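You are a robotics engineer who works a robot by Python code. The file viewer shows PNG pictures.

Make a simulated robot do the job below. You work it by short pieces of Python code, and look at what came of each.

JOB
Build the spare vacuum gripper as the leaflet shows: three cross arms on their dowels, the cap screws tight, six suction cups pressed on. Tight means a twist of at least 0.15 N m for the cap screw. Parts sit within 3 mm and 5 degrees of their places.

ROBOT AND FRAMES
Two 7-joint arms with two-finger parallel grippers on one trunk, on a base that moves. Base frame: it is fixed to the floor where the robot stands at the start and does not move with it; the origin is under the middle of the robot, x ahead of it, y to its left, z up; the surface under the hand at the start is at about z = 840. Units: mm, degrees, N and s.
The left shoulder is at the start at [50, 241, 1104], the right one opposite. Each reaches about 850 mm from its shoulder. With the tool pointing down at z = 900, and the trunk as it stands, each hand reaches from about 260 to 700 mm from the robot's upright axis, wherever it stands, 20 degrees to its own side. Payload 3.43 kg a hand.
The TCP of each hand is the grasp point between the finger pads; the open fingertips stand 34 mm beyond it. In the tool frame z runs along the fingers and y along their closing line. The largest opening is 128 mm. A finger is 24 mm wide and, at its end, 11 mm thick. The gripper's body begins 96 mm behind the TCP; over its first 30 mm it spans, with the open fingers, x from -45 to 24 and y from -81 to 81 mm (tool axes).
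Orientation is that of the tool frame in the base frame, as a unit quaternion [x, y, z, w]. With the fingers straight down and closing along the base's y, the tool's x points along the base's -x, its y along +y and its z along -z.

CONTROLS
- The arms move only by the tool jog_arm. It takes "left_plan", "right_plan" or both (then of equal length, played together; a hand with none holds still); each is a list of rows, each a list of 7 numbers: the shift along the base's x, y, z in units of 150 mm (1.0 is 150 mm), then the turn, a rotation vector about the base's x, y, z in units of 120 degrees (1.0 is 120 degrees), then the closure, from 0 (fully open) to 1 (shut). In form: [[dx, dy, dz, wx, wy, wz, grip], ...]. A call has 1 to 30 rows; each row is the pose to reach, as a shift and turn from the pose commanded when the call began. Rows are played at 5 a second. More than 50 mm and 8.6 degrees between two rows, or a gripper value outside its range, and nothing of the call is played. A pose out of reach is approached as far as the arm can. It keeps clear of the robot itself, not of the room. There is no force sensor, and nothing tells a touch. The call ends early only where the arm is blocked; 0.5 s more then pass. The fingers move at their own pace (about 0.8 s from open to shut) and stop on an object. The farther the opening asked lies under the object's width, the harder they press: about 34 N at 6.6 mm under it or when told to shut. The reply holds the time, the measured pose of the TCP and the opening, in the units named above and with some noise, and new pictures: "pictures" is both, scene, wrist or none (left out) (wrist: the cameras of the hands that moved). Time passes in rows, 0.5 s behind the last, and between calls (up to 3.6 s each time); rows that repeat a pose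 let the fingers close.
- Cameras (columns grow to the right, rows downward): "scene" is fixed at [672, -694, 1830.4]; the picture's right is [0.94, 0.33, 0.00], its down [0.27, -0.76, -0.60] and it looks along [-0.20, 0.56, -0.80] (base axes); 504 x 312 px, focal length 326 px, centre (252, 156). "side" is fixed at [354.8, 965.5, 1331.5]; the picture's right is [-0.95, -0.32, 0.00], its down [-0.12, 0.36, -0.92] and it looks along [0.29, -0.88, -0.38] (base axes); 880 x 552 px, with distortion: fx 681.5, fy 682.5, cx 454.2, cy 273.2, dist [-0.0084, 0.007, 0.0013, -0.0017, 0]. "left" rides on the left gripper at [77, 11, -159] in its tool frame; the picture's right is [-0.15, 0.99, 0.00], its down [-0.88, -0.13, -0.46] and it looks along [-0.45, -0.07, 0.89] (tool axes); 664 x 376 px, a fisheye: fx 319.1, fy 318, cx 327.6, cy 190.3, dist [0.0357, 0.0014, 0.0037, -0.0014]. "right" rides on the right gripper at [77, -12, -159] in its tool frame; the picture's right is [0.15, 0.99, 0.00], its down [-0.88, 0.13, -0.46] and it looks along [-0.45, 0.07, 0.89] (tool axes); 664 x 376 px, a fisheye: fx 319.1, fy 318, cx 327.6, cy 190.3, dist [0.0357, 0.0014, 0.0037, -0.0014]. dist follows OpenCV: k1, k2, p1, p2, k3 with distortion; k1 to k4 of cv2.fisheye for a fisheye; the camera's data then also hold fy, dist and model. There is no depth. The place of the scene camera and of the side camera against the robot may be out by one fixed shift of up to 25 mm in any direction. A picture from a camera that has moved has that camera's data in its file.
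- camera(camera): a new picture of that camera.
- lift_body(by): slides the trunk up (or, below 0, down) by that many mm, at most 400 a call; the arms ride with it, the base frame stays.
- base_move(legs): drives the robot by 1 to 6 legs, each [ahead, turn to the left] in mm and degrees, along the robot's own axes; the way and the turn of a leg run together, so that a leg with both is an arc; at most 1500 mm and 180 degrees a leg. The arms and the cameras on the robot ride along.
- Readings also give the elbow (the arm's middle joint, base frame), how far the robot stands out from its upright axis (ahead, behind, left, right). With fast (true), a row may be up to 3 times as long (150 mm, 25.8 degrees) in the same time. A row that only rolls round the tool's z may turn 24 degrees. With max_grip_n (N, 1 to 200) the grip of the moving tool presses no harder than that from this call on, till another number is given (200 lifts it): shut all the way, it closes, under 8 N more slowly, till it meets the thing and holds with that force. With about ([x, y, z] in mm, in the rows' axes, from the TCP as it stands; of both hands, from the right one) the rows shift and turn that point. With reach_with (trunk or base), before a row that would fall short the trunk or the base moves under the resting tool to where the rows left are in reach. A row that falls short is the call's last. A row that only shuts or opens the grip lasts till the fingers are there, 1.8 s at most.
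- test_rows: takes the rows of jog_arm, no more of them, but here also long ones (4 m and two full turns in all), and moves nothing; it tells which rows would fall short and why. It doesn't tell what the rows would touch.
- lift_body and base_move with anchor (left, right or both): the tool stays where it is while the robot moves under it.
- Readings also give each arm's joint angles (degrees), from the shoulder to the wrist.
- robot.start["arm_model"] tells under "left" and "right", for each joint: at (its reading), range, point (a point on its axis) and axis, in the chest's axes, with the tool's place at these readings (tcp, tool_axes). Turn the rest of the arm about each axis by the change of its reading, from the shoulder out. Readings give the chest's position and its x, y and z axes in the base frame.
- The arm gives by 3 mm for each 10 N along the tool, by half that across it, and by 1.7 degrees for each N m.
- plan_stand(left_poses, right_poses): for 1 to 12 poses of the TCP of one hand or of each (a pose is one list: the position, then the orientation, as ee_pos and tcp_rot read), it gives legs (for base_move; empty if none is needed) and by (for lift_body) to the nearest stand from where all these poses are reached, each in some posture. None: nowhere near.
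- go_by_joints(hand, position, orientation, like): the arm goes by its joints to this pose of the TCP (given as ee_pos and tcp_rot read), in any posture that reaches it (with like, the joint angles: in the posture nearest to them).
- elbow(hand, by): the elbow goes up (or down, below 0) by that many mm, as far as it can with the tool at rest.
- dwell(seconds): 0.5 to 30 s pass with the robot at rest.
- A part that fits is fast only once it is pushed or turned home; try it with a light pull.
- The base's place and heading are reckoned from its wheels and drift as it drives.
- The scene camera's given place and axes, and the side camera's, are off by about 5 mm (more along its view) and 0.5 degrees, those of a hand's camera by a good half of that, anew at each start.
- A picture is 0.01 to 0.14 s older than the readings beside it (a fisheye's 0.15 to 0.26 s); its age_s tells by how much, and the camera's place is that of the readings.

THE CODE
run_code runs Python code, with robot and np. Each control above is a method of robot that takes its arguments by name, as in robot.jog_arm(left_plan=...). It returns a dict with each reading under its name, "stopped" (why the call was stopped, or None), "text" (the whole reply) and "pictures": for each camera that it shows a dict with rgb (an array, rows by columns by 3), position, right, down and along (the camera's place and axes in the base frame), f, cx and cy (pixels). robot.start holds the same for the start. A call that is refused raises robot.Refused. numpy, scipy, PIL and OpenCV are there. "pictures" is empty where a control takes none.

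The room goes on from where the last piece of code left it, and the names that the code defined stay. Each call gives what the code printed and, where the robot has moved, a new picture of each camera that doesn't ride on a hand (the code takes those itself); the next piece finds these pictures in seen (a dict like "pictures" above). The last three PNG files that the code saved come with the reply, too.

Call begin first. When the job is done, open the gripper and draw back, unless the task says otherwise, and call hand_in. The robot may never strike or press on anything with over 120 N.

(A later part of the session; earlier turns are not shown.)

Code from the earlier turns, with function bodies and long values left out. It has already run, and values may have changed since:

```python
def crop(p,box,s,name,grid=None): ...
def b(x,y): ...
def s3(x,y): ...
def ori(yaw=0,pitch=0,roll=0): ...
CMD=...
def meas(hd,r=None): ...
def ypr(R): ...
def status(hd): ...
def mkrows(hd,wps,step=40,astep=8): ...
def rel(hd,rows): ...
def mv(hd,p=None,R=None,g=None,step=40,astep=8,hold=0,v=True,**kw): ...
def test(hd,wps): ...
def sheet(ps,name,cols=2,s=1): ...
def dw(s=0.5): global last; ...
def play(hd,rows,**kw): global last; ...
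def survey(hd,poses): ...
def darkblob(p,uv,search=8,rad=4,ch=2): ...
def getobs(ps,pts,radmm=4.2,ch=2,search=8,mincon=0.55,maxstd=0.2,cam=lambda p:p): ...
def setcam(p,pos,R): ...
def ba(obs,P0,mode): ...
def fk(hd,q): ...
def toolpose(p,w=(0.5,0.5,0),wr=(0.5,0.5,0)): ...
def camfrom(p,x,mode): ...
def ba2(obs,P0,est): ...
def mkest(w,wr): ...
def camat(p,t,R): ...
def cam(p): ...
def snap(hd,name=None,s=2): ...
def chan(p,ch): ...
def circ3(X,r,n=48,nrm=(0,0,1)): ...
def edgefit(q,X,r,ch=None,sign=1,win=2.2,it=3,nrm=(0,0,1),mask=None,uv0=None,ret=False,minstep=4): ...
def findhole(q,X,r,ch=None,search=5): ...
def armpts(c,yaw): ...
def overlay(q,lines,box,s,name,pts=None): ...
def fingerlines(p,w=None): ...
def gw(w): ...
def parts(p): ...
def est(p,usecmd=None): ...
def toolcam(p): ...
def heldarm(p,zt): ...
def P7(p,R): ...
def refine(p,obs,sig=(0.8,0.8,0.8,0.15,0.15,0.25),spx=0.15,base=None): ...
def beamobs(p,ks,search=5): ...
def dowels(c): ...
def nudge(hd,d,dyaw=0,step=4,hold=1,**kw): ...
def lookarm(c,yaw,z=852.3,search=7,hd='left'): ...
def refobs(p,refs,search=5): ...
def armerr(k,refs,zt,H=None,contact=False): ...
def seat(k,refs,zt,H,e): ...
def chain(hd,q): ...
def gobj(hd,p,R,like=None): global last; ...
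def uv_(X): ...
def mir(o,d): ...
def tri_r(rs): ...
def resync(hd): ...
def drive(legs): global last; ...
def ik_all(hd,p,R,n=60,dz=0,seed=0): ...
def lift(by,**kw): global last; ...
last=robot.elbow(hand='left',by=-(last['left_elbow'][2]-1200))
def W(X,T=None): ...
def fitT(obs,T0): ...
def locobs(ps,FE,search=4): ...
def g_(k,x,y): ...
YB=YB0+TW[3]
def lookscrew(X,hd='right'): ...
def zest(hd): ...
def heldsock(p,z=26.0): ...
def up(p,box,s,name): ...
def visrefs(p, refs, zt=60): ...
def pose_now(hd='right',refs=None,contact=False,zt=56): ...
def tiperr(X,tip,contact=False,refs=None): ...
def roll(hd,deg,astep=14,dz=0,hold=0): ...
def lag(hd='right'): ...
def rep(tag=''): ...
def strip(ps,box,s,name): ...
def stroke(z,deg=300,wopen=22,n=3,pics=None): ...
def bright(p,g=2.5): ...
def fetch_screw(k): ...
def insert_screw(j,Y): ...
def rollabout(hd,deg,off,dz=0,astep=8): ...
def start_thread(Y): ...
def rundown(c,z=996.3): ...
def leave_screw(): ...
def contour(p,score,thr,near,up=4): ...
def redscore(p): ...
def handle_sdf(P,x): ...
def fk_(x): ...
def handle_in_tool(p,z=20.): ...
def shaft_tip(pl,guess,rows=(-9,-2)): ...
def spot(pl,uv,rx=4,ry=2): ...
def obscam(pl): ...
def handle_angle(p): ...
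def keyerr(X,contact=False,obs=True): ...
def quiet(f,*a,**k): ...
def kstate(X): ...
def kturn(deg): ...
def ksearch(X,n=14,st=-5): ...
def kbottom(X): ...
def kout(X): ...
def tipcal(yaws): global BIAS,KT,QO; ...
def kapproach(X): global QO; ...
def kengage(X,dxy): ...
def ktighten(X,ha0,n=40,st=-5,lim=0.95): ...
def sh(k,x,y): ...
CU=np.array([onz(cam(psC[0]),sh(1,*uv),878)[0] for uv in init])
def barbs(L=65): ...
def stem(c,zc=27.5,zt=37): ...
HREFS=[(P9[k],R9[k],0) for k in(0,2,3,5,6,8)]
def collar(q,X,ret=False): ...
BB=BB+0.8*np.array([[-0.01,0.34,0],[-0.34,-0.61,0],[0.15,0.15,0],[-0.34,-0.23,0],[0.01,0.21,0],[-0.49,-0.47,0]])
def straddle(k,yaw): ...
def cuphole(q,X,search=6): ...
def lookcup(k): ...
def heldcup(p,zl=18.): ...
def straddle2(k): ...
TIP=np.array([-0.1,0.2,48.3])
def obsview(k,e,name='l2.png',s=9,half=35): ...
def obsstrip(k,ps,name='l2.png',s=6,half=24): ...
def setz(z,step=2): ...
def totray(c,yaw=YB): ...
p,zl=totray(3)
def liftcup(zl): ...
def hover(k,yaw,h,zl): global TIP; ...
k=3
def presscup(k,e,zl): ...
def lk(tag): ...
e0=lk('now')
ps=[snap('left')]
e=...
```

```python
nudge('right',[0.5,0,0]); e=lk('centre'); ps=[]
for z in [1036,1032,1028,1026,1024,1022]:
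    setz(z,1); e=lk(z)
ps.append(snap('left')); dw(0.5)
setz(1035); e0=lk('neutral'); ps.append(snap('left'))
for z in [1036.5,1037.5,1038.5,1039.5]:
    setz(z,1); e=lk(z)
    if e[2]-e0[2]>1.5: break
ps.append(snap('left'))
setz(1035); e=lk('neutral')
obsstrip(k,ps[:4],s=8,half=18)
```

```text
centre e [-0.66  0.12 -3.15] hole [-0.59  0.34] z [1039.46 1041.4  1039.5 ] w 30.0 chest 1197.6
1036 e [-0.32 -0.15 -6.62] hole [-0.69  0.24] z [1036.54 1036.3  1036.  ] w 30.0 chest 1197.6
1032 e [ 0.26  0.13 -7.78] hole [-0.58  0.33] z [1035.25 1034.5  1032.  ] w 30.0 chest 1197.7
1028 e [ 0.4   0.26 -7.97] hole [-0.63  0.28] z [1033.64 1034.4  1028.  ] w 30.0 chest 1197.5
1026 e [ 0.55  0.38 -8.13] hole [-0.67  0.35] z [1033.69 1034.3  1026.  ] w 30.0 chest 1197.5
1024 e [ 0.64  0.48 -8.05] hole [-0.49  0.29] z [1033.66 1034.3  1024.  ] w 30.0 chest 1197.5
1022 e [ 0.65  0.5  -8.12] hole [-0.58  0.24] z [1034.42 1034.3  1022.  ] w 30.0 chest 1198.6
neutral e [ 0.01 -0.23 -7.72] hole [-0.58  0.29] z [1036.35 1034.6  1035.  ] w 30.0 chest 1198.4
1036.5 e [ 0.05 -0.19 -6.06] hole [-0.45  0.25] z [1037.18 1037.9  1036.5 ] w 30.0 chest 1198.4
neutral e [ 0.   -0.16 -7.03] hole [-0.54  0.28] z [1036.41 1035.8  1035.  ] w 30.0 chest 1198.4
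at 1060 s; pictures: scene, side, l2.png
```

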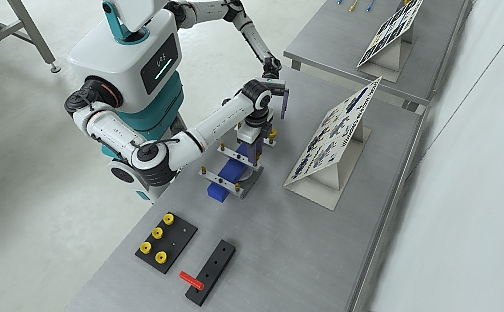

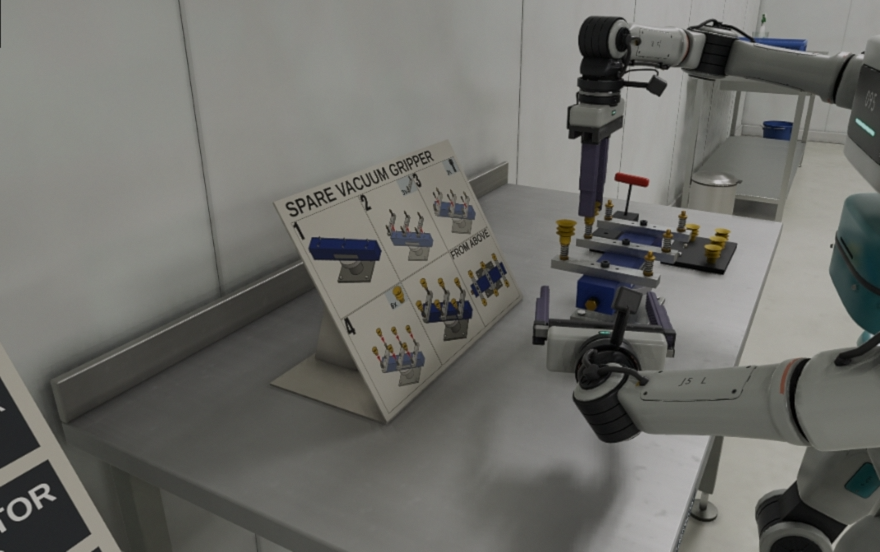

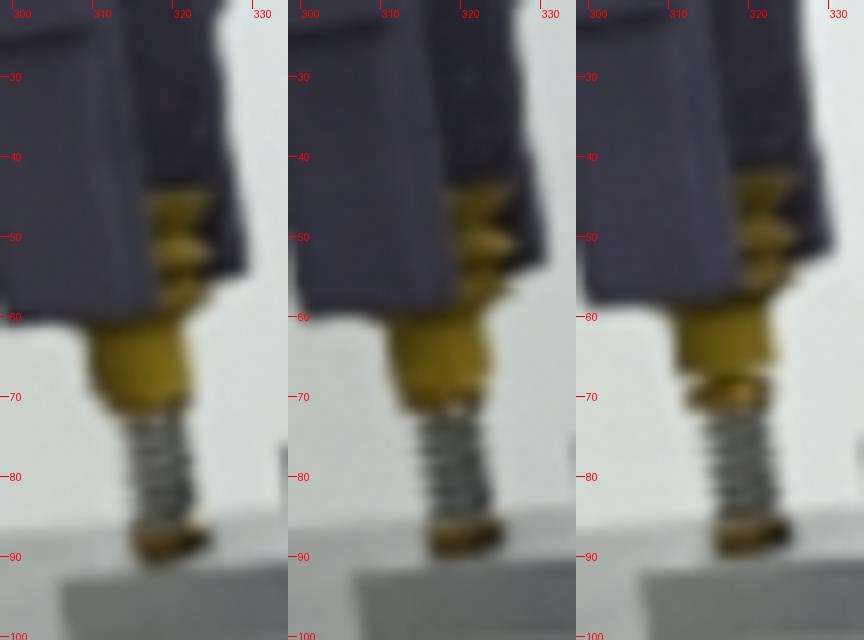

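```python
setz(1058,3); e=lk('off'); 
p=snap('right'); h=heldcup(p,zl); TIP=np.array([h[0],h[1],zl+30.3])
setz(1046,3); e=lk('hover')
for i in range(3):
    d=e[:2]-[0.2,0.1]
    if np.hypot(*d)<0.4: break
    nudge('right',[-.55*d[0],-.55*d[1],0]); e=lk('centre')
pl,qo=obsview(k,e,'l3.png',s=10,half=28)
for z in [1040.5,1037.5,1035.5,1034,1032,1029,1027,1034.5]:
    setz(z,1); e=lk(z)
e0=e
for z in [1035.5,1036.3,1037,1037.5]:
    setz(z,1); e=lk(z)
    if e[2]-e0[2]>0.8: break
setz(1034.5); e=lk('neutral')
```

```text
off e [-0.73 -0.65 14.79] hole [-0.38  0.32] z [1058.06 1057.9  1058.  ] w 30.0 chest 1198.4
  held hole px [322.27 168.47] tool [-0.5   0.25 24.33] [ 3.42  0.23 48.  ] lip [ 0.43  0.16 17.33] [15.74  0.21 17.  ]
hover e [ 0.03 -0.56  3.13] hole [-0.37  0.38] z [1046.64 1046.4  1046.  ] w 30.0 chest 1198.4
centre e [-0.19  0.47  3.37] hole [-0.41  0.4 ] z [1046.55 1045.9  1046.  ] w 30.0 chest 1198.4
centre e [ 0.13 -0.58  3.36] hole [-0.47  0.26] z [1046.64 1045.7  1046.  ] w 30.0 chest 1198.4
centre e [ 0.07 -0.48  2.11] hole [-0.48  0.3 ] z [1045.3 1044.3 1046. ] w 30.0 chest 1198.4
1040.5 e [ 0.12 -0.08 -2.41] hole [-0.34  0.27] z [1041.  1039.2 1040.5] w 30.0 chest 1198.4
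1037.5 e [ 0.06  0.18 -4.34] hole [-0.45  0.25] z [1038.85 1038.5  1037.5 ] w 30.0 chest 1198.4
1035.5 e [-0.02  0.03 -6.24] hole [-0.66  0.34] z [1037.29 1036.6  1035.5 ] w 30.0 chest 1198.4
1034 e [-0.02  0.02 -7.41] hole [-0.63  0.33] z [1035.91 1035.7  1034.  ] w 30.0 chest 1198.4
1032 e [ 0.64  0.21 -7.79] hole [-0.42  0.26] z [1035.9 1034.1 1032. ] w 30.0 chest 1198.5
1029 e [ 0.79  0.18 -7.89] hole [-0.33  0.27] z [1034.23 1034.1  1029.  ] w 30.0 chest 1197.6
1027 e [ 0.85  0.17 -7.91] hole [-0.38  0.3 ] z [1034.18 1034.1  1027.  ] w 30.0 chest 1197.6
1034.5 e [ 0.75  0.14 -7.8 ] hole [-0.4   0.29] z [1035.35 1034.1  1034.5 ] w 30.0 chest 1198.0
1035.5 e [ 0.7   0.21 -7.76] hole [-0.43  0.31] z [1035.35 1034.1  1035.5 ] w 30.0 chest 1198.0
1036.3 e [ 0.66  0.19 -7.71] hole [-0.36  0.2 ] z [1035.35 1034.1  1036.3 ] w 30.0 chest 1198.0
1037 e [ 0.68  0.14 -7.76] hole [-0.47  0.32] z [1035.4 1034.1 1037. ] w 30.0 chest 1198.0
1037.5 e [ 0.64  0.14 -7.72] hole [-0.42  0.27] z [1035.4 1034.1 1037.5] w 30.0 chest 1198.0
neutral e [ 0.75  0.2  -7.84] hole [-0.37  0.29] z [1035.37 1034.1  1034.5 ] w 30.0 chest 1198.0
at 1085 s; pictures: scene, side, l3.png
```

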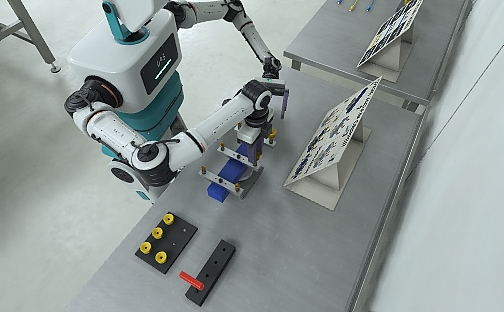

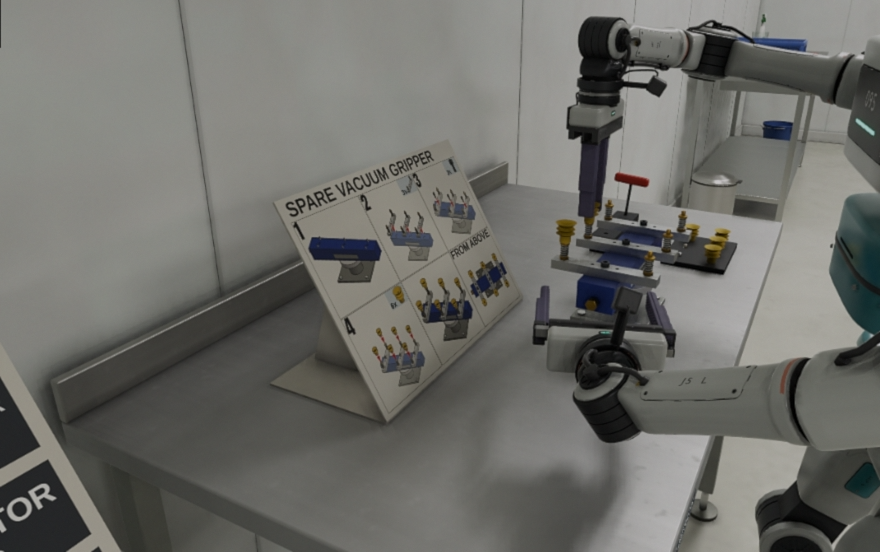

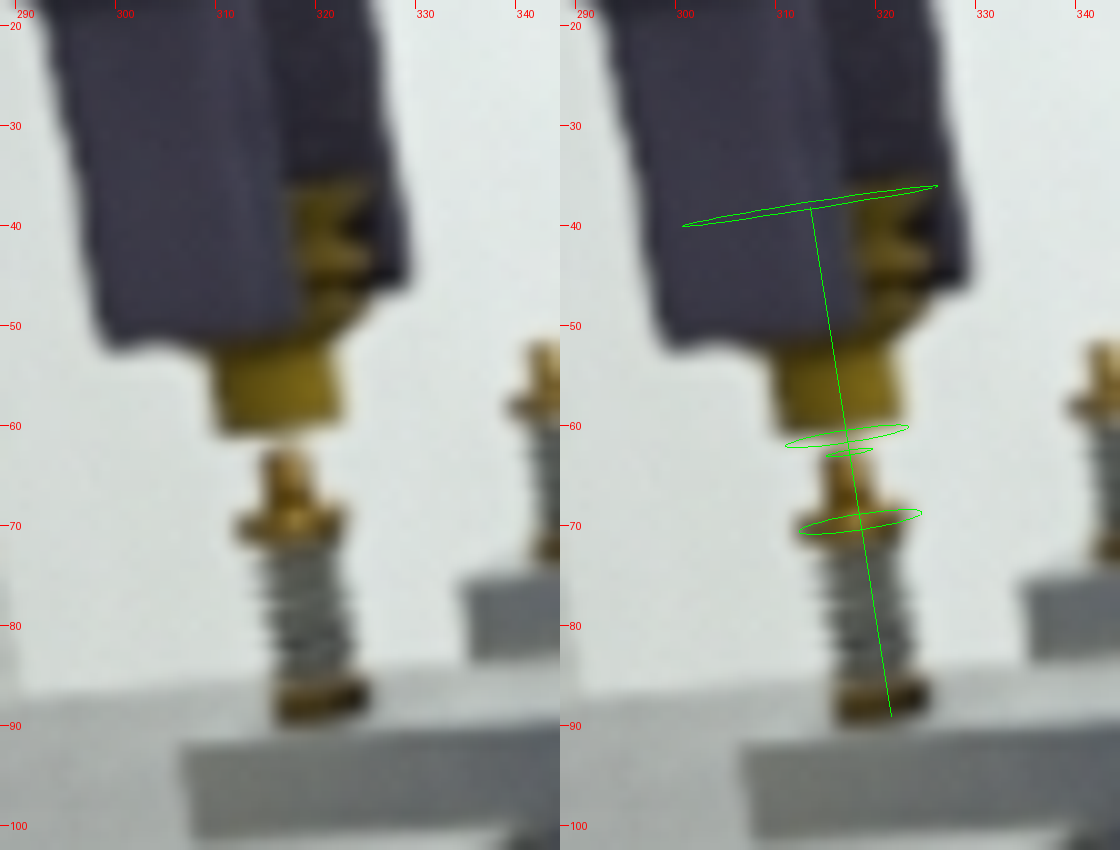

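```python
def letgo():
    mv('right',g=gw(48),hold=3,v=False)
    assert mv('right',CMD['right'][0]+[0,0,24],step=6,v=False)
    assert mv('right',(CMD['right'][0][0],CMD['right'][0][1],1098),step=15,hold=1,v=False);dw(0.5)
letgo()
pl=snap('left'); crop(pl,(240,20,450,130),5,'l2.png',10)
print(test('right',[((CU[5][0],CU[5][1],1095),ori(YB)),((CU[5][0],CU[5][1],1000),ori(YB)),((CU[5][0],CU[5][1],900),ori(YB))]))
p,zl=totray(5); print(zl); status('right')
crop(p,(240,90,410,240),4,'r.png',10)
```

```text
every row is in reach
None
  cup [-0.2  -0.15  0.  ] in tool [ 0.33 -0.81 53.39] [ 3.51  0.26 48.  ]
  cup [-0.02 -0.07  0.  ] in tool [ 0.32  0.24 24.56] [ 3.36  0.35 48.  ]
17.55851867069873
right t 1096.1 pos [ 313.2 -480.1  899.7] ypr [-10.91   0.01  -0.11] err [ 0.07 -0.41 -1.6 ] [-0.11  0.01 -0.03] w 46.3 q [80.7, 96.4, -93.0, 116.8, -94.8, 78.5, -148.3] stop None
at 1096 s; pictures: scene, side, l2.png, r.png
```

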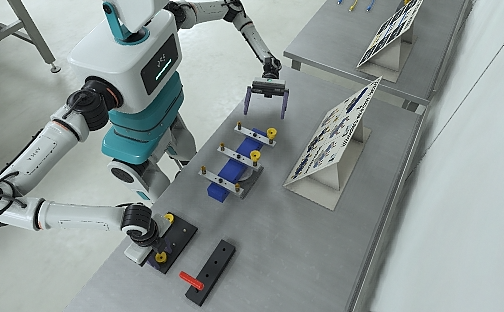

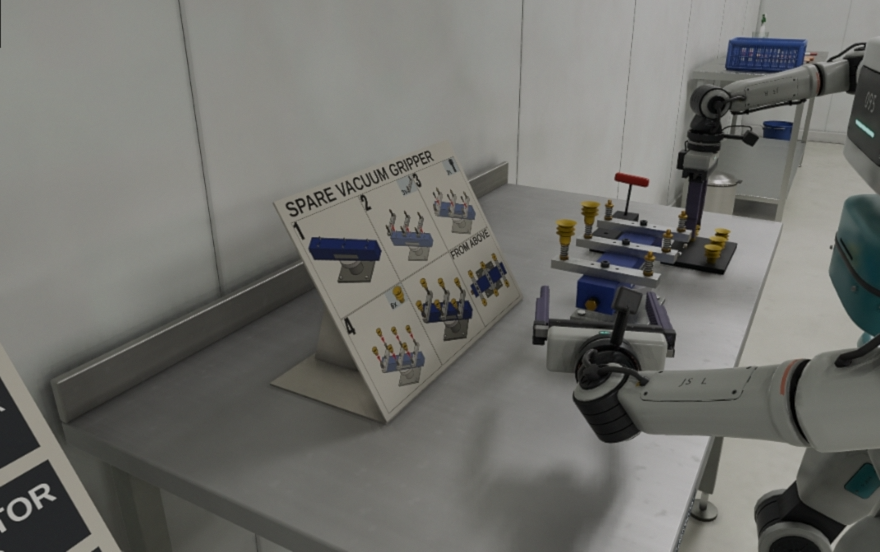

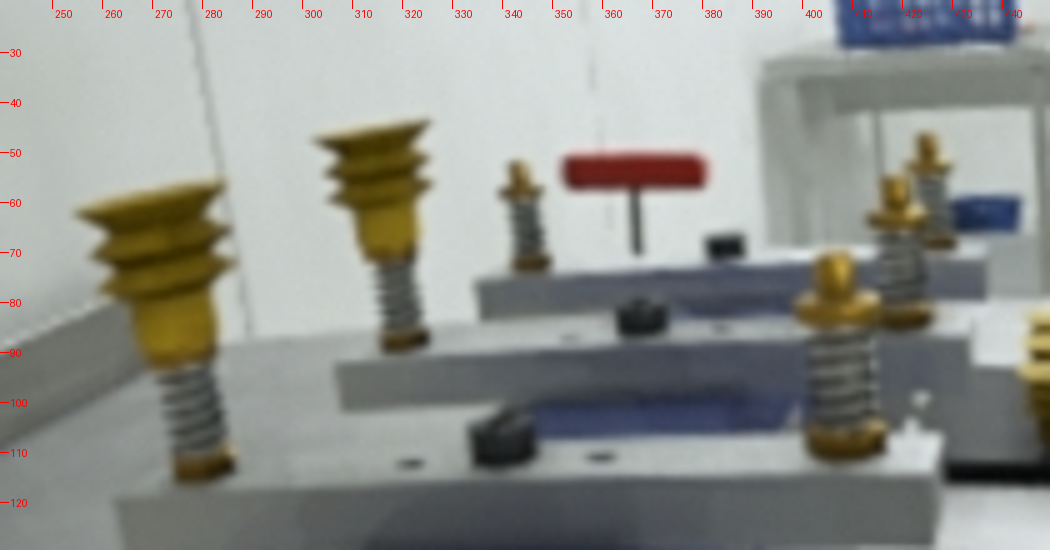

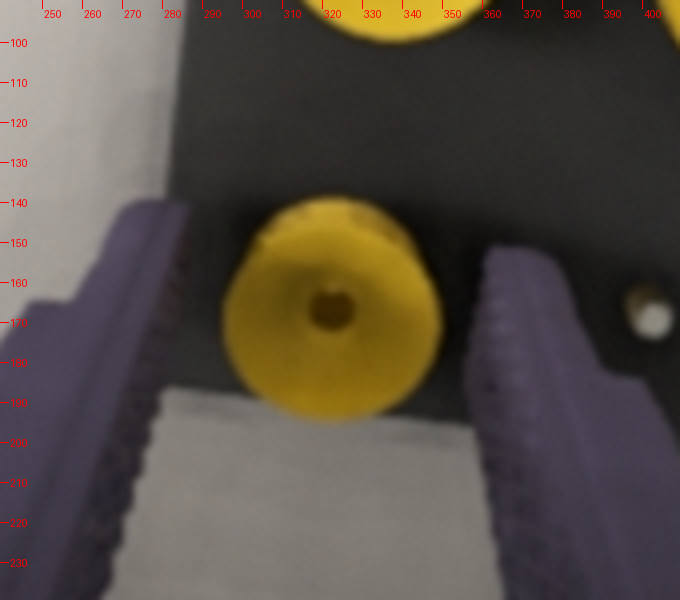

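```python
p,h=liftcup(zl)
k=5
p,q,e=hover(k,YB,h,zl)
overlay(q,stem(BB[k],26.3,35.5),(240,60,420,220),4,'r.png',pts=np.array([h_[0] for h_ in HREFS]))
pl,qo=obsview(k,e,s=10,half=28)
```

```text
w 30.0
  held hole px [322.64 166.56] tool [ 0.7   0.3  24.56] [ 3.45  0.26 48.  ] lip [ 1.29  0.16 17.56] [16.46  0.14 17.  ]
  held hole px [322.56 166.65] tool [ 0.64  0.26 24.56] [ 3.42  0.16 48.  ] lip [ 1.07  0.27 17.56] [16.28  0.14 17.  ]
w 30.0
  refine [ 0.31 -0.46 -0.04  0.06 -0.08 -0.05] res px [ 0.02  0.06  0.05  0.14 -0.13 -0.24 -0.12 -0.   -0.08 -0.19  0.26  0.27]
  tip err [ 0.04 -0.25 13.63] tcp [ 466.98 -230.74 1057.12] ypr [-10.89   0.17  -0.01]
  refine [ 0.09 -0.28  0.15  0.04 -0.05  0.01] res px [-0.03  0.08  0.08  0.04 -0.09 -0.07 -0.06 -0.03 -0.16 -0.19  0.26  0.19]
  tip err [-0.05  0.06  3.48] tcp [ 466.89 -230.43 1046.98] ypr [-10.89   0.18  -0.01]
  held hole px [322.49 166.7 ] tool [ 0.59  0.22 24.56] [ 3.41  0.2  48.  ] lip [ 1.61  0.14 17.56] [15.28  0.21 17.  ]
at 1108 s; pictures: scene, side, r.png, l2.png
```

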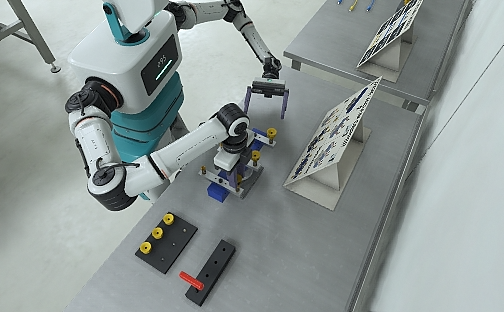

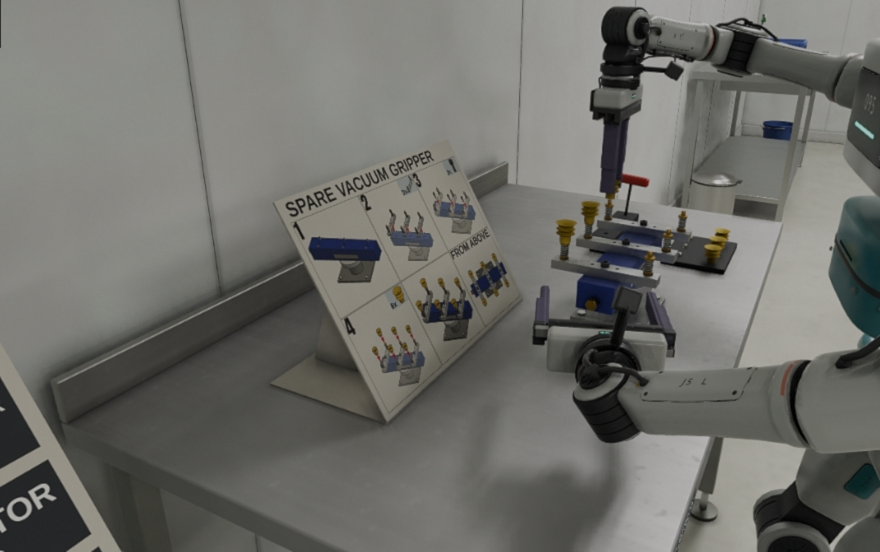

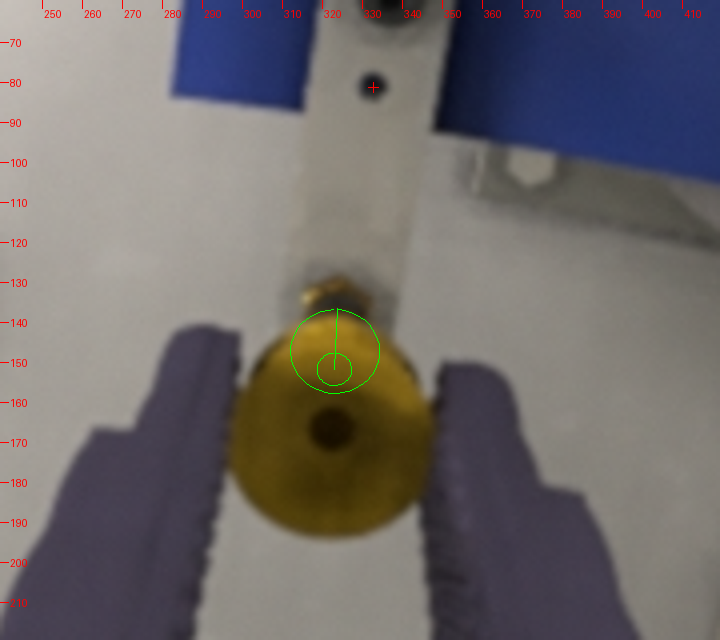

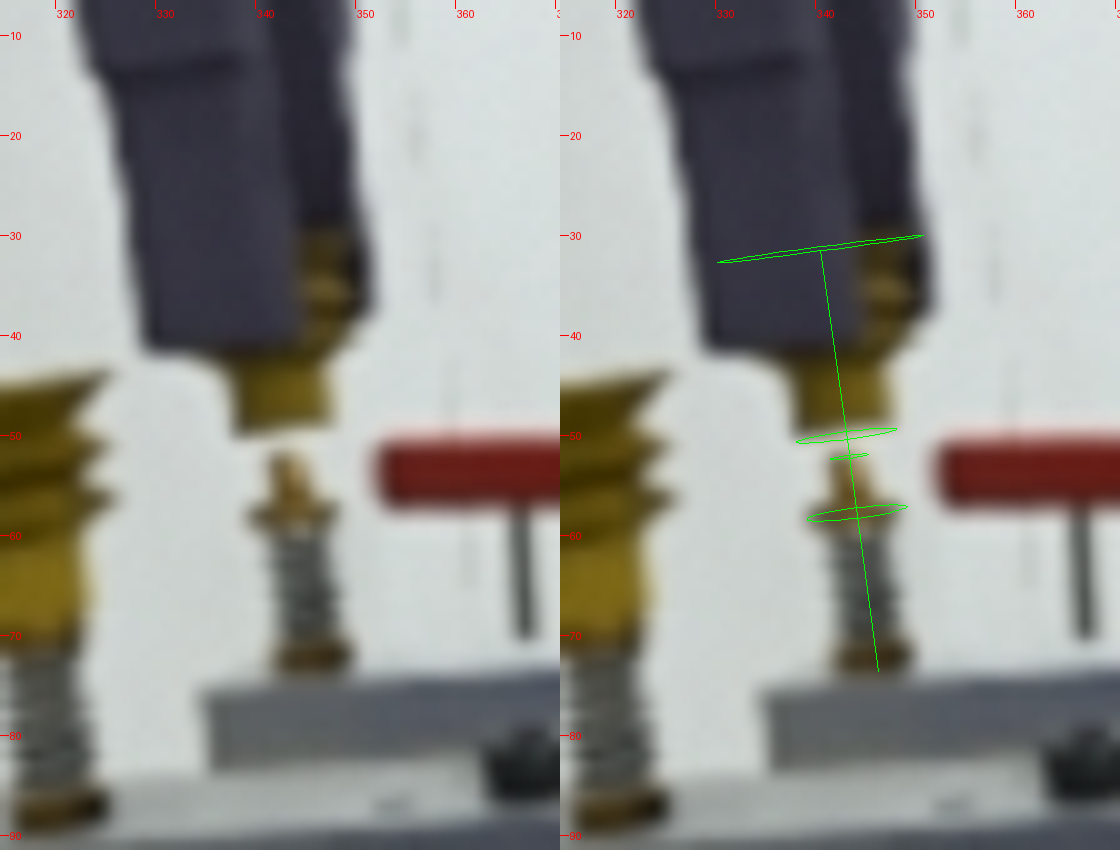

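```python
def presscup(e):
    z0=CMD['right'][0][2]-e[2]; ps=[]
    setz(z0-2.5); e=lk('in 2.5')
    setz(z0-5.5); e=lk('in 5.5'); ps.append(snap('left'))
    if e[2]>-3.3:
        print('NOT GOING IN'); obsstrip(k,ps); return False
    for d in [7.5,9.5,12,15]:
        setz(z0-d,1); e=lk('in %.1f'%d)
    ps.append(snap('left'))
    setz(z0-8.2,1.5); e0=lk('neutral'); zs=z0+e0[2]; print('seat cmd z',zs)
    for d in [1.0,1.6,2.2]:
        setz(zs+d,0.6); e=lk('pull %.1f'%d)
        if e[2]-e0[2]>0.6: break
    ps.append(snap('left'))
    ok=e[2]<-6.2 and e[2]-e0[2]<0.4
    setz(zs-0.7); e=lk('rest')
    obsstrip(k,ps,s=8,half=22); print('ok',ok); return ok
ok=presscup(e)
```

```text
in 2.5 e [ 0.04 -0.02 -1.37] hole [0.56 0.35] z [1042.   1041.2  1041.17] w 30.0 chest 1193.9
in 5.5 e [ 0.06  0.05 -5.39] hole [0.66 0.15] z [1037.84 1037.7  1038.17] w 30.0 chest 1193.9
in 7.5 e [ 0.07  0.01 -7.54] hole [0.61 0.23] z [1035.77 1035.7  1036.17] w 30.0 chest 1193.9
in 9.5 e [ 0.43  0.03 -7.6 ] hole [0.52 0.27] z [1035.83 1035.6  1034.17] w 30.0 chest 1193.9
in 12.0 e [ 0.53  0.01 -7.73] hole [0.57 0.15] z [1035.65 1035.6  1031.67] w 30.0 chest 1193.9
in 15.0 e [ 0.56  0.03 -7.61] hole [0.55 0.22] z [1036.41 1035.5  1028.67] w 30.0 chest 1195.4
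neutral e [ 0.51  0.01 -7.56] hole [0.55 0.23] z [1036.89 1035.6  1035.47] w 30.0 chest 1194.6
seat cmd z 1036.1143399746056
pull 1.0 e [ 0.41  0.02 -7.45] hole [0.58 0.25] z [1036.89 1035.6  1037.11] w 30.0 chest 1194.6
pull 1.6 e [ 0.38  0.02 -7.4 ] hole [0.58 0.2 ] z [1036.89 1035.6  1037.71] w 30.0 chest 1194.6
pull 2.2 e [ 0.39  0.03 -7.4 ] hole [0.55 0.34] z [1036.89 1035.6  1038.31] w 30.0 chest 1194.6
rest e [ 0.49  0.01 -7.6 ] hole [0.58 0.27] z [1036.16 1035.6  1035.41] w 30.0 chest 1194.6
ok True
at 1122 s; pictures: scene, side, l2.png
```

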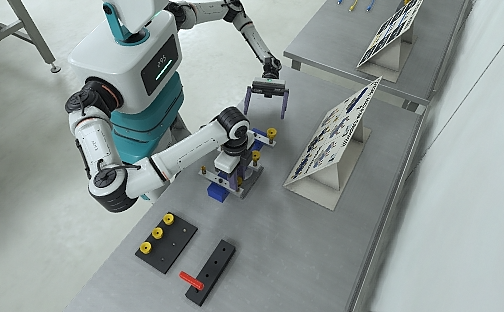

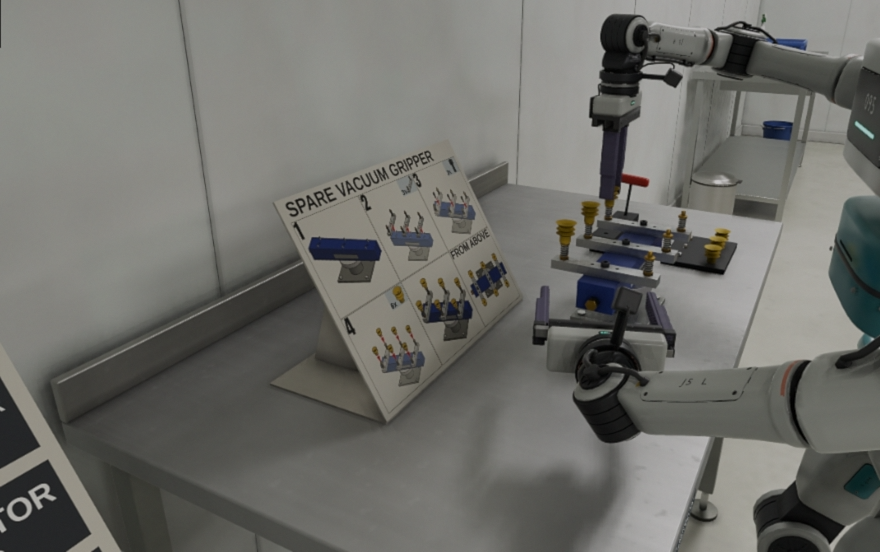

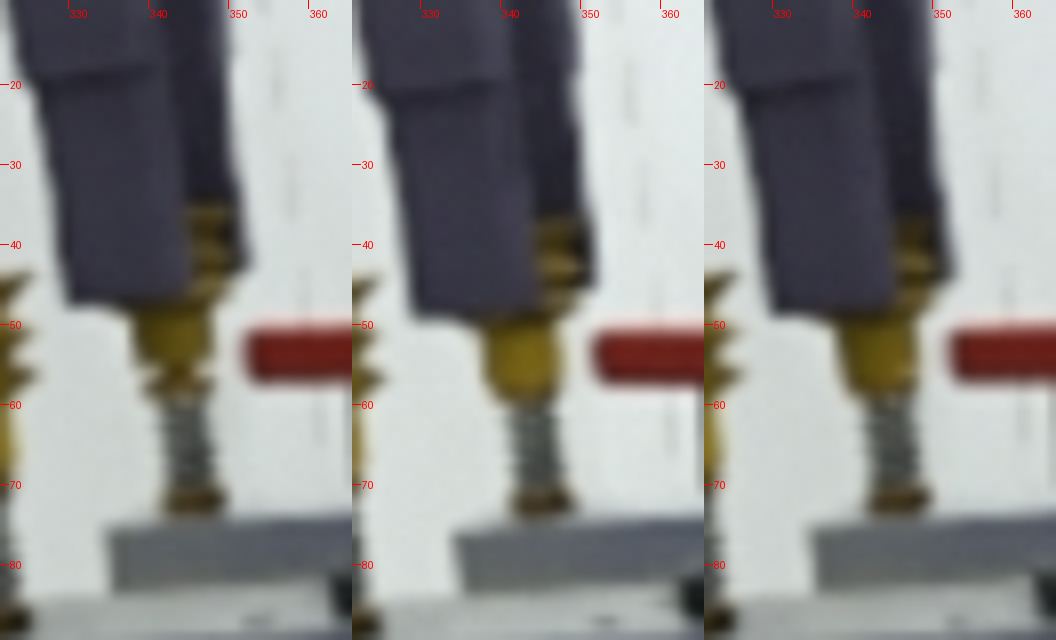

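```python
letgo()
pl=snap('left'); crop(pl,(240,20,450,130),5,'l2.png',10)
YN=YB-180; YM=YB-90
for c,k_ in [(4,4),(2,2),(0,0)]:
    test('right',[((CU[c][0],CU[c][1],1098),ori(YM)),((CU[c][0],CU[c][1],900),ori(YM)),((CU[c][0],CU[c][1],1100),ori(YM)),((BB[k_][0],BB[k_][1],1100),ori(YM-45)),((BB[k_][0],BB[k_][1],1100),ori(YN)),((BB[k_][0],BB[k_][1],1027),ori(YN))])
status('right'); print({k_:v for k_,v in last.items() if 'elbow' in k_ or 'chest' in k_})
```

```text
right hand would fall short: row 5, 6 (row 5: joint 6, 7 at its end (1 is at the shoulder); short by 2.0 mm and 97.0 degrees; another posture of the arm reaches the last pose; with reach_with the robot looks for a place from which the rows are in reach)
right hand would fall short: row 5, 6 (row 5: joint 6, 7 at its end (1 is at the shoulder); short by 2.0 mm and 88.0 degrees; another posture of the arm reaches the last pose; with reach_with the robot looks for a place from which the rows are in reach)
right hand would fall short: row 5, 6 (row 5: joint 6, 7 at its end (1 is at the shoulder); short by 0.0 mm and 88.0 degrees; another posture of the arm reaches the last pose; with reach_with the robot looks for a place from which the rows are in reach)
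right t 1126.5 pos [ 467.  -230.3 1099.3] ypr [-10.9  -0.    0. ] err [-0.07  0.1   1.3 ] [-0.   -0.   -0.02] w 48.1 q [104.3, 42.9, -84.1, 94.4, -78.2, 104.5, -115.6] stop None
{'left_elbow': [167.9, 500.1, 1113.0], 'right_elbow': [281.4, -449.5, 1257.0], 'chest position': [-3.3, -13.8, 1194.6], 'chest axes': [[1.0, 0.0006, 0.0], [-0.0006, 1.0, 0.0], [0.0, 0.0, 1.0]]}
at 1127 s; pictures: scene, side, l2.png
```

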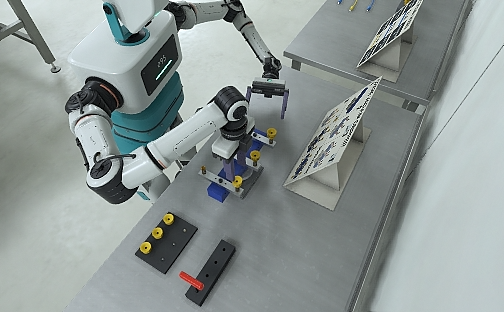

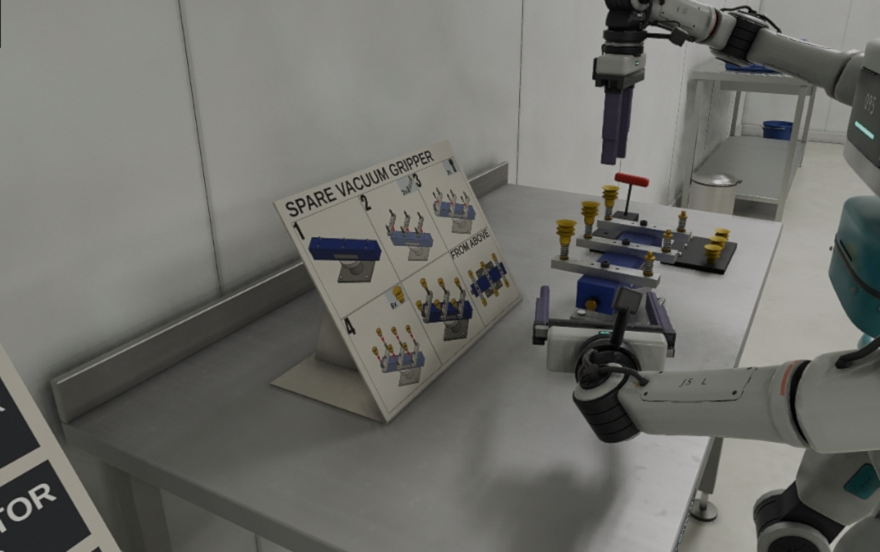

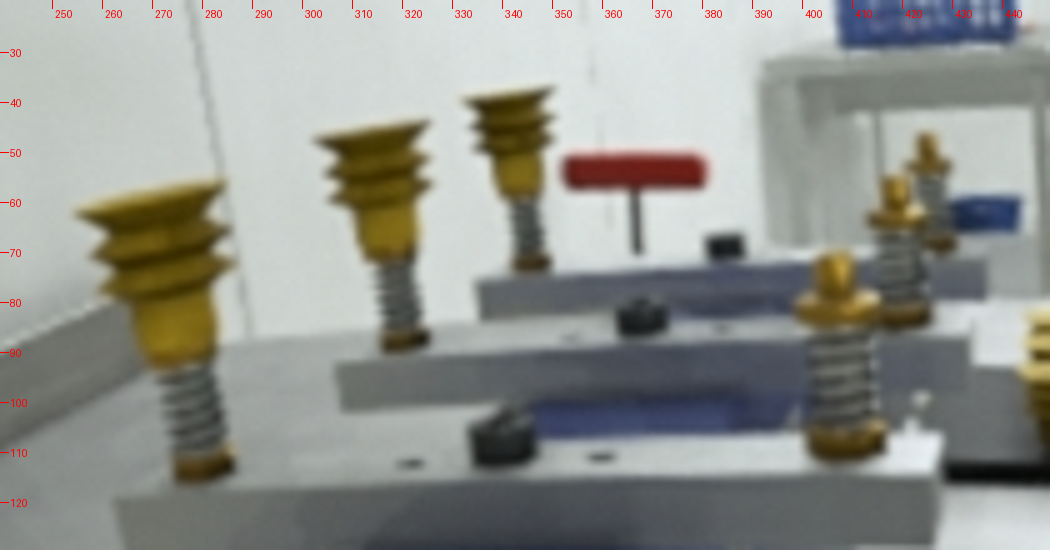

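```python
p,zl=totray(4,YM); print(zl); status('right')
crop(p,(240,90,410,240),4,'r.png',10)
for c,k_ in [(4,4),(2,2),(0,0)]:
    test('right',[((CU[c][0],CU[c][1],900),ori(YM)),((CU[c][0],CU[c][1],1100),ori(YM)),((BB[k_][0],BB[k_][1],1100),ori(YN)),((BB[k_][0],BB[k_][1],1027),ori(YN))])
```

```text
cup [-0.36 -0.29  0.  ] in tool [-2.18 -1.04 53.02] [ 3.26  0.16 48.  ]
  cup [-0.11  0.28  0.  ] in tool [ 1.42 -0.14 24.78] [ 3.31  0.21 48.  ]
  cup [-0.17  0.06  0.  ] in tool [-0.07  0.58 24.11] [ 3.33  0.08 48.  ]
17.11181976537955
right t 1135.7 pos [ 253.8 -468.   900.3] ypr [-100.87    0.06    0.25] err [ 0.13  0.55 -1.  ] [-0.1  -0.23  0.  ] w 46.2 q [81.4, 107.0, -96.7, 128.0, -97.4, 76.7, -57.4] stop None
every row is in reach
every row is in reach
every row is in reach
at 1136 s; pictures: scene, side, r.png
```

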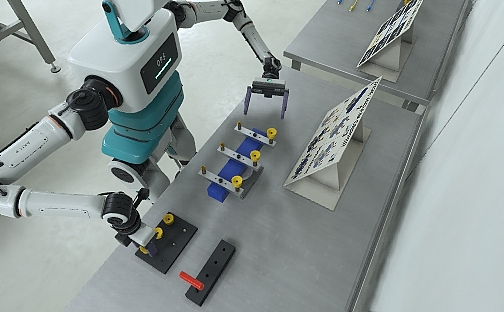

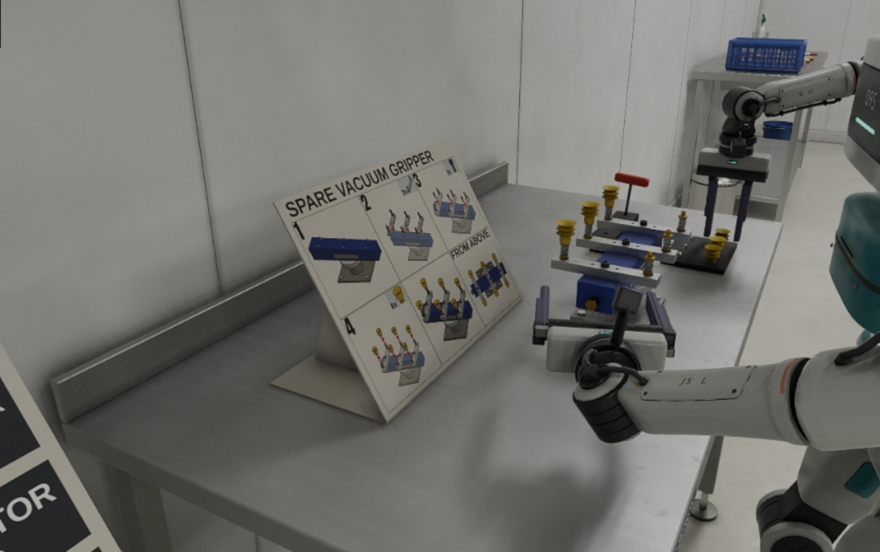

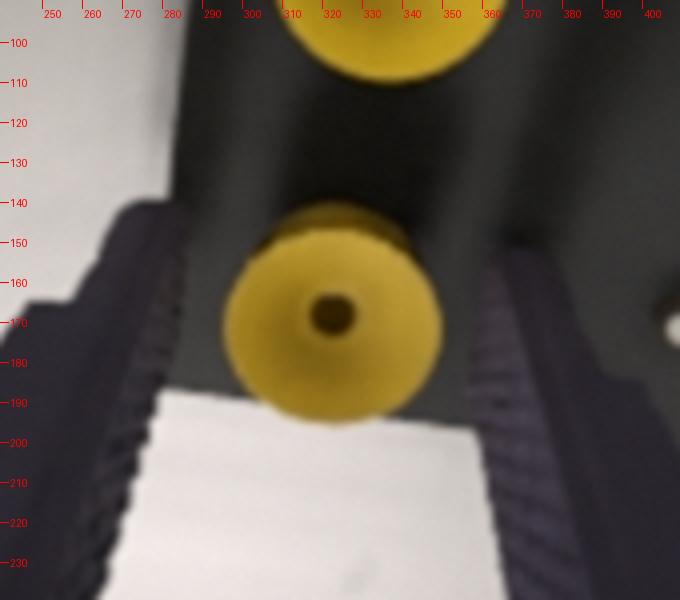

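```python
p,h=liftcup(zl)
k=4
p,q,e=hover(k,YN,h,zl); status('right')
overlay(q,stem(BB[k],26.3,35.5),(240,60,420,220),4,'r.png',pts=np.array([h_[0] for h_ in HREFS]))
pl,qo=obsview(k,e,s=10,half=28)
```

```text
w 30.1
  held hole px [322.32 168.13] tool [-0.19  0.24 24.11] [ 3.47  0.14 48.  ] lip [ 0.73  0.13 17.11] [17.01  0.2  17.  ]
  held hole px [322.48 168.15] tool [-0.18  0.33 24.11] [ 3.33  0.1  48.  ] lip [ 0.76  0.21 17.11] [15.48  0.12 17.  ]
w 30.1
  refine [ 0.31  0.1  -0.22  0.12 -0.09 -0.07] res px [ 0.05 -0.03 -0.15 -0.11  0.15  0.21  0.05 -0.02 -0.02 -0.02 -0.11 -0.06]
  tip err [ 0.21  1.33 14.  ] tcp [ 341.54 -203.83 1057.04] ypr [169.21  -0.15  -0.04]
  refine [ 0.36 -0.05 -0.28  0.12 -0.09 -0.05] res px [ 0.03 -0.09 -0.17 -0.06  0.16  0.1   0.06  0.06  0.12  0.08 -0.23 -0.12]
  tip err [ 0.25 -0.17  3.15] tcp [ 341.6  -205.32 1046.19] ypr [169.22  -0.13  -0.01]
  held hole px [322.21 168.14] tool [-0.2   0.17 24.11] [ 3.43  0.18 48.  ] lip [ 0.63 -0.11 17.11] [15.07  0.18 17.  ]
right t 1147.4 pos [ 342.  -204.7 1046. ] ypr [169.22  -0.12   0.1 ] err [ 0.65  1.12 -0.34] [-0.12 -0.1   0.09] w 30.1 q [99.6, 52.0, -82.8, 126.3, -76.4, 98.4, 86.4] stop None
at 1147 s; pictures: scene, side, r.png, l2.png
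```

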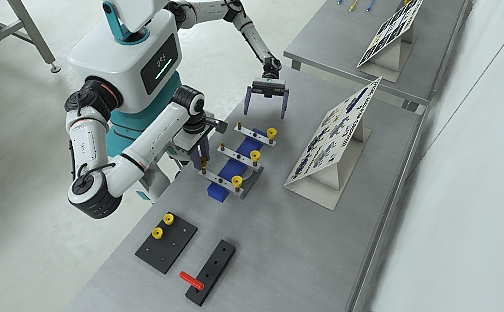

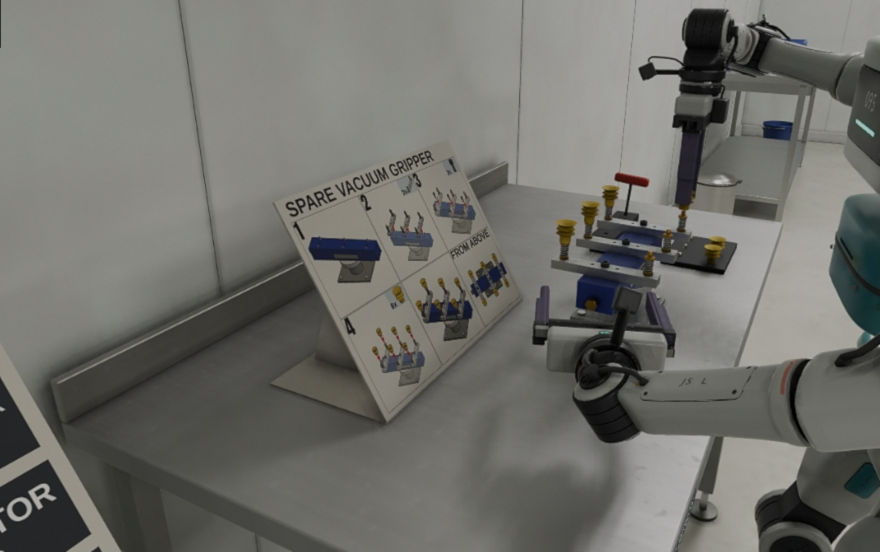

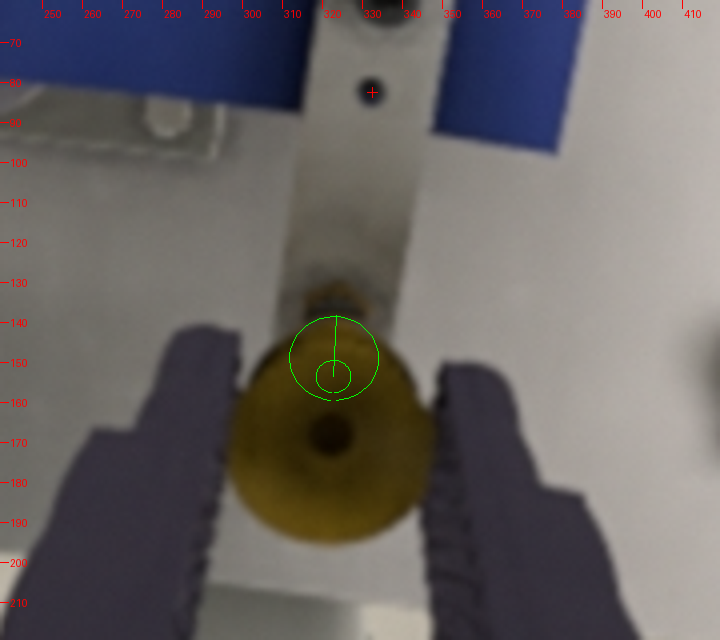

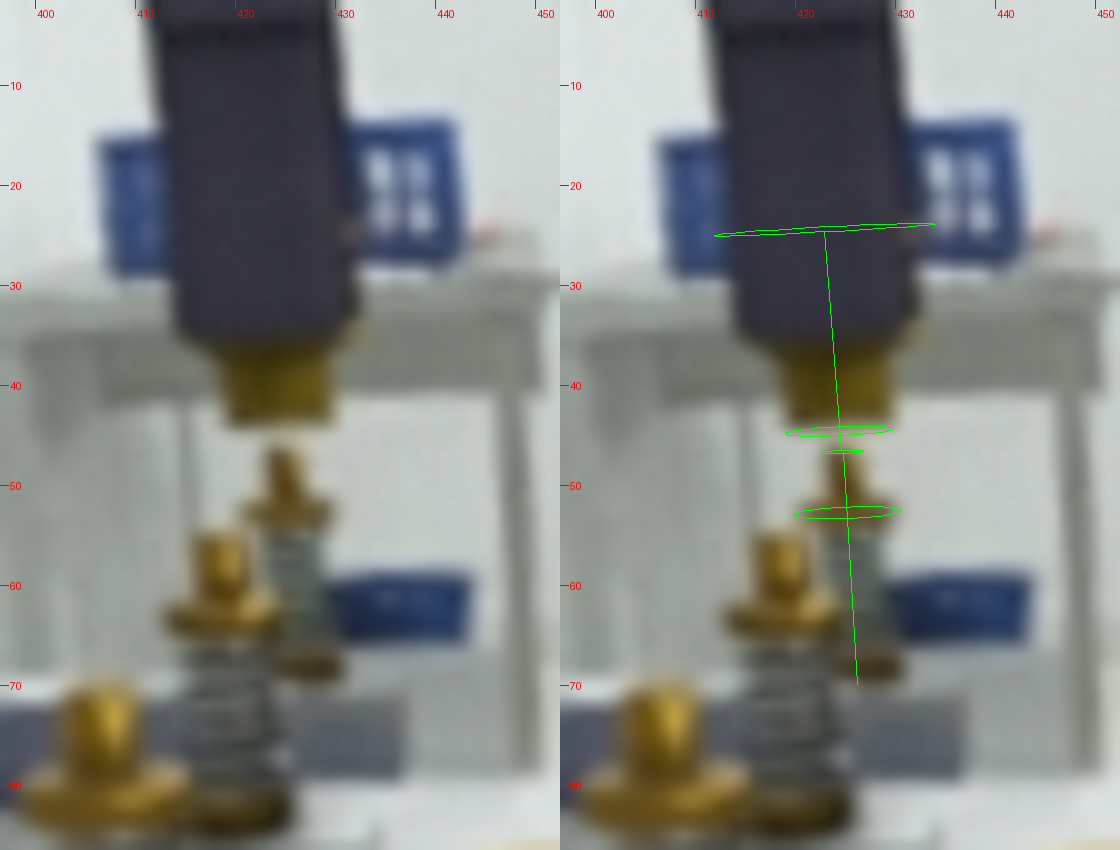

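```python
ok=presscup(e)
```

```text
in 2.5 e [ 0.4  -0.18 -2.23] hole [-0.22  0.13] z [1042.04 1041.2  1040.69] w 30.1 chest 1197.9
in 5.5 e [ 0.16 -0.15 -5.91] hole [-0.1   0.25] z [1038.29 1036.8  1037.69] w 30.1 chest 1197.9
in 7.5 e [ 0.5  -0.08 -6.9 ] hole [-0.21  0.3 ] z [1037.1  1036.7  1035.69] w 30.1 chest 1197.9
in 9.5 e [ 0.02 -0.24 -7.58] hole [-0.26  0.15] z [1035.91 1035.3  1033.69] w 30.1 chest 1198.0
in 12.0 e [ 0.05 -0.21 -7.82] hole [-0.08  0.13] z [1035.62 1035.3  1031.19] w 30.1 chest 1197.8
in 15.0 e [ 0.1  -0.15 -7.86] hole [-0.32  0.21] z [1035.49 1035.2  1028.19] w 30.1 chest 1198.0
neutral e [ 0.02 -0.24 -7.96] hole [-0.26  0.29] z [1034.73 1035.3  1034.99] w 30.1 chest 1196.5
seat cmd z 1035.2274068935394
pull 1.0 e [-0.04 -0.28 -7.91] hole [-0.15  0.28] z [1034.73 1035.3  1036.23] w 30.1 chest 1196.5
pull 1.6 e [-0.1  -0.22 -7.9 ] hole [-0.16  0.14] z [1034.73 1035.3  1036.83] w 30.1 chest 1196.5
pull 2.2 e [-0.11 -0.24 -7.9 ] hole [-0.12  0.17] z [1034.73 1035.3  1037.43] w 30.1 chest 1196.5
rest e [-0.12 -0.22 -7.94] hole [-0.37  0.01] z [1034.83 1035.3  1034.53] w 30.1 chest 1196.6
ok True
at 1162 s; pictures: scene, side, l2.png
```

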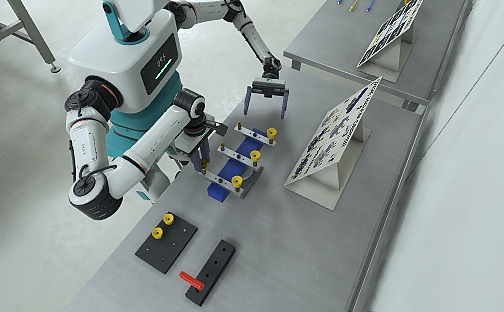

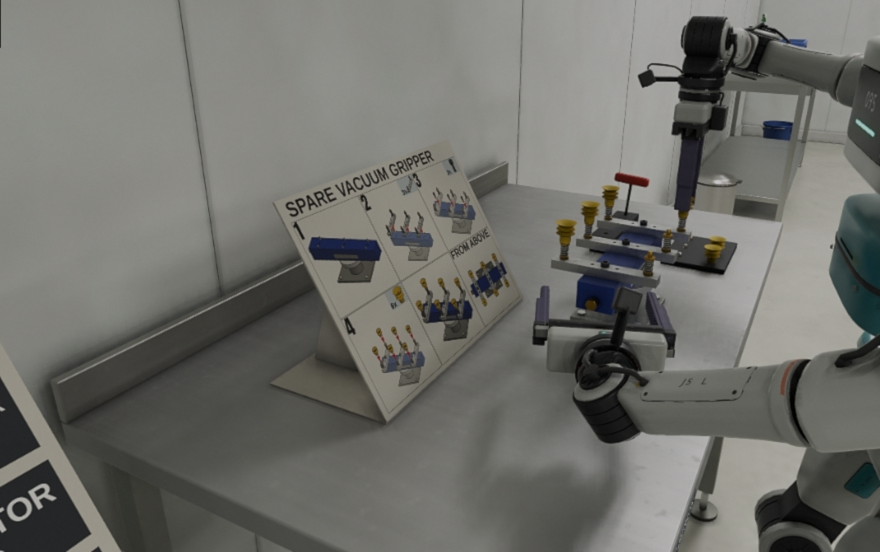

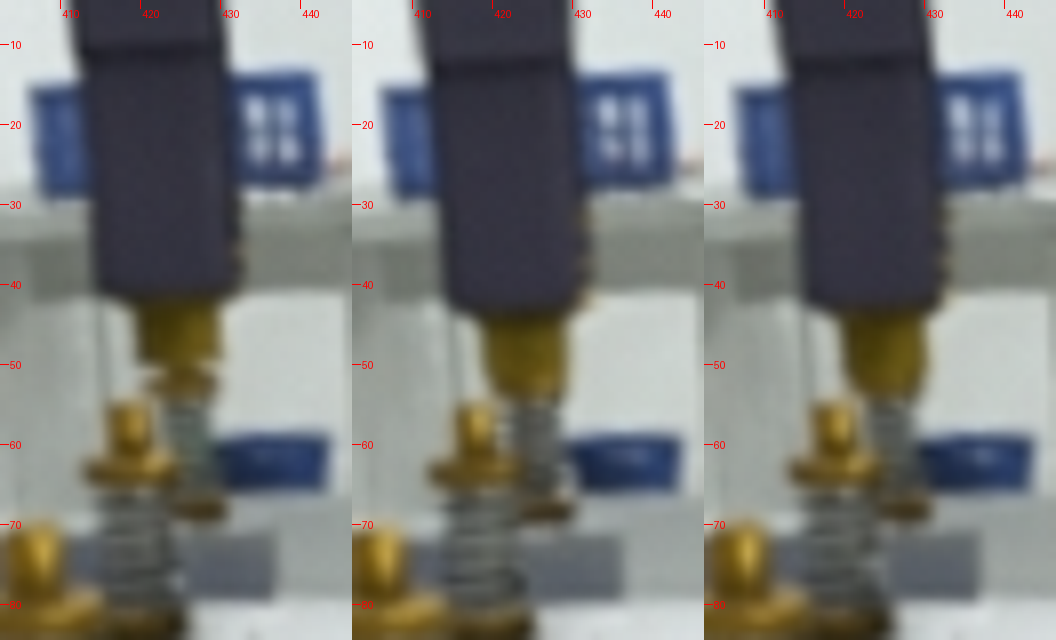

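```python
letgo()
pl=snap('left'); crop(pl,(240,20,450,130),5,'l2.png',10)
p,zl=totray(2,YM); print(zl); status('right')
crop(p,(240,90,410,240),4,'r.png',10)
```

```text
cup [-0.03 -0.07  0.  ] in tool [-0.12 -0.98 53.64] [ 3.13  0.21 48.  ]
  cup [-0.32  0.44  0.  ] in tool [ 0.66 -0.35 24.98] [ 3.22  0.17 48.  ]
  cup [-0.18 -0.21  0.  ] in tool [-0.15  0.2  25.11] [ 3.18  0.1  48.  ]
18.106994858325947
right t 1174.2 pos [ 264.7 -413.6  902.9] ypr [-100.87   -0.07   -0.09] err [0.63 0.09 1.6 ] [0.09 0.07 0.  ] w 46.2 q [74.4, 100.3, -88.9, 133.8, -98.0, 77.9, -44.6] stop None
at 1174 s; pictures: scene, side, l2.png, r.png
```

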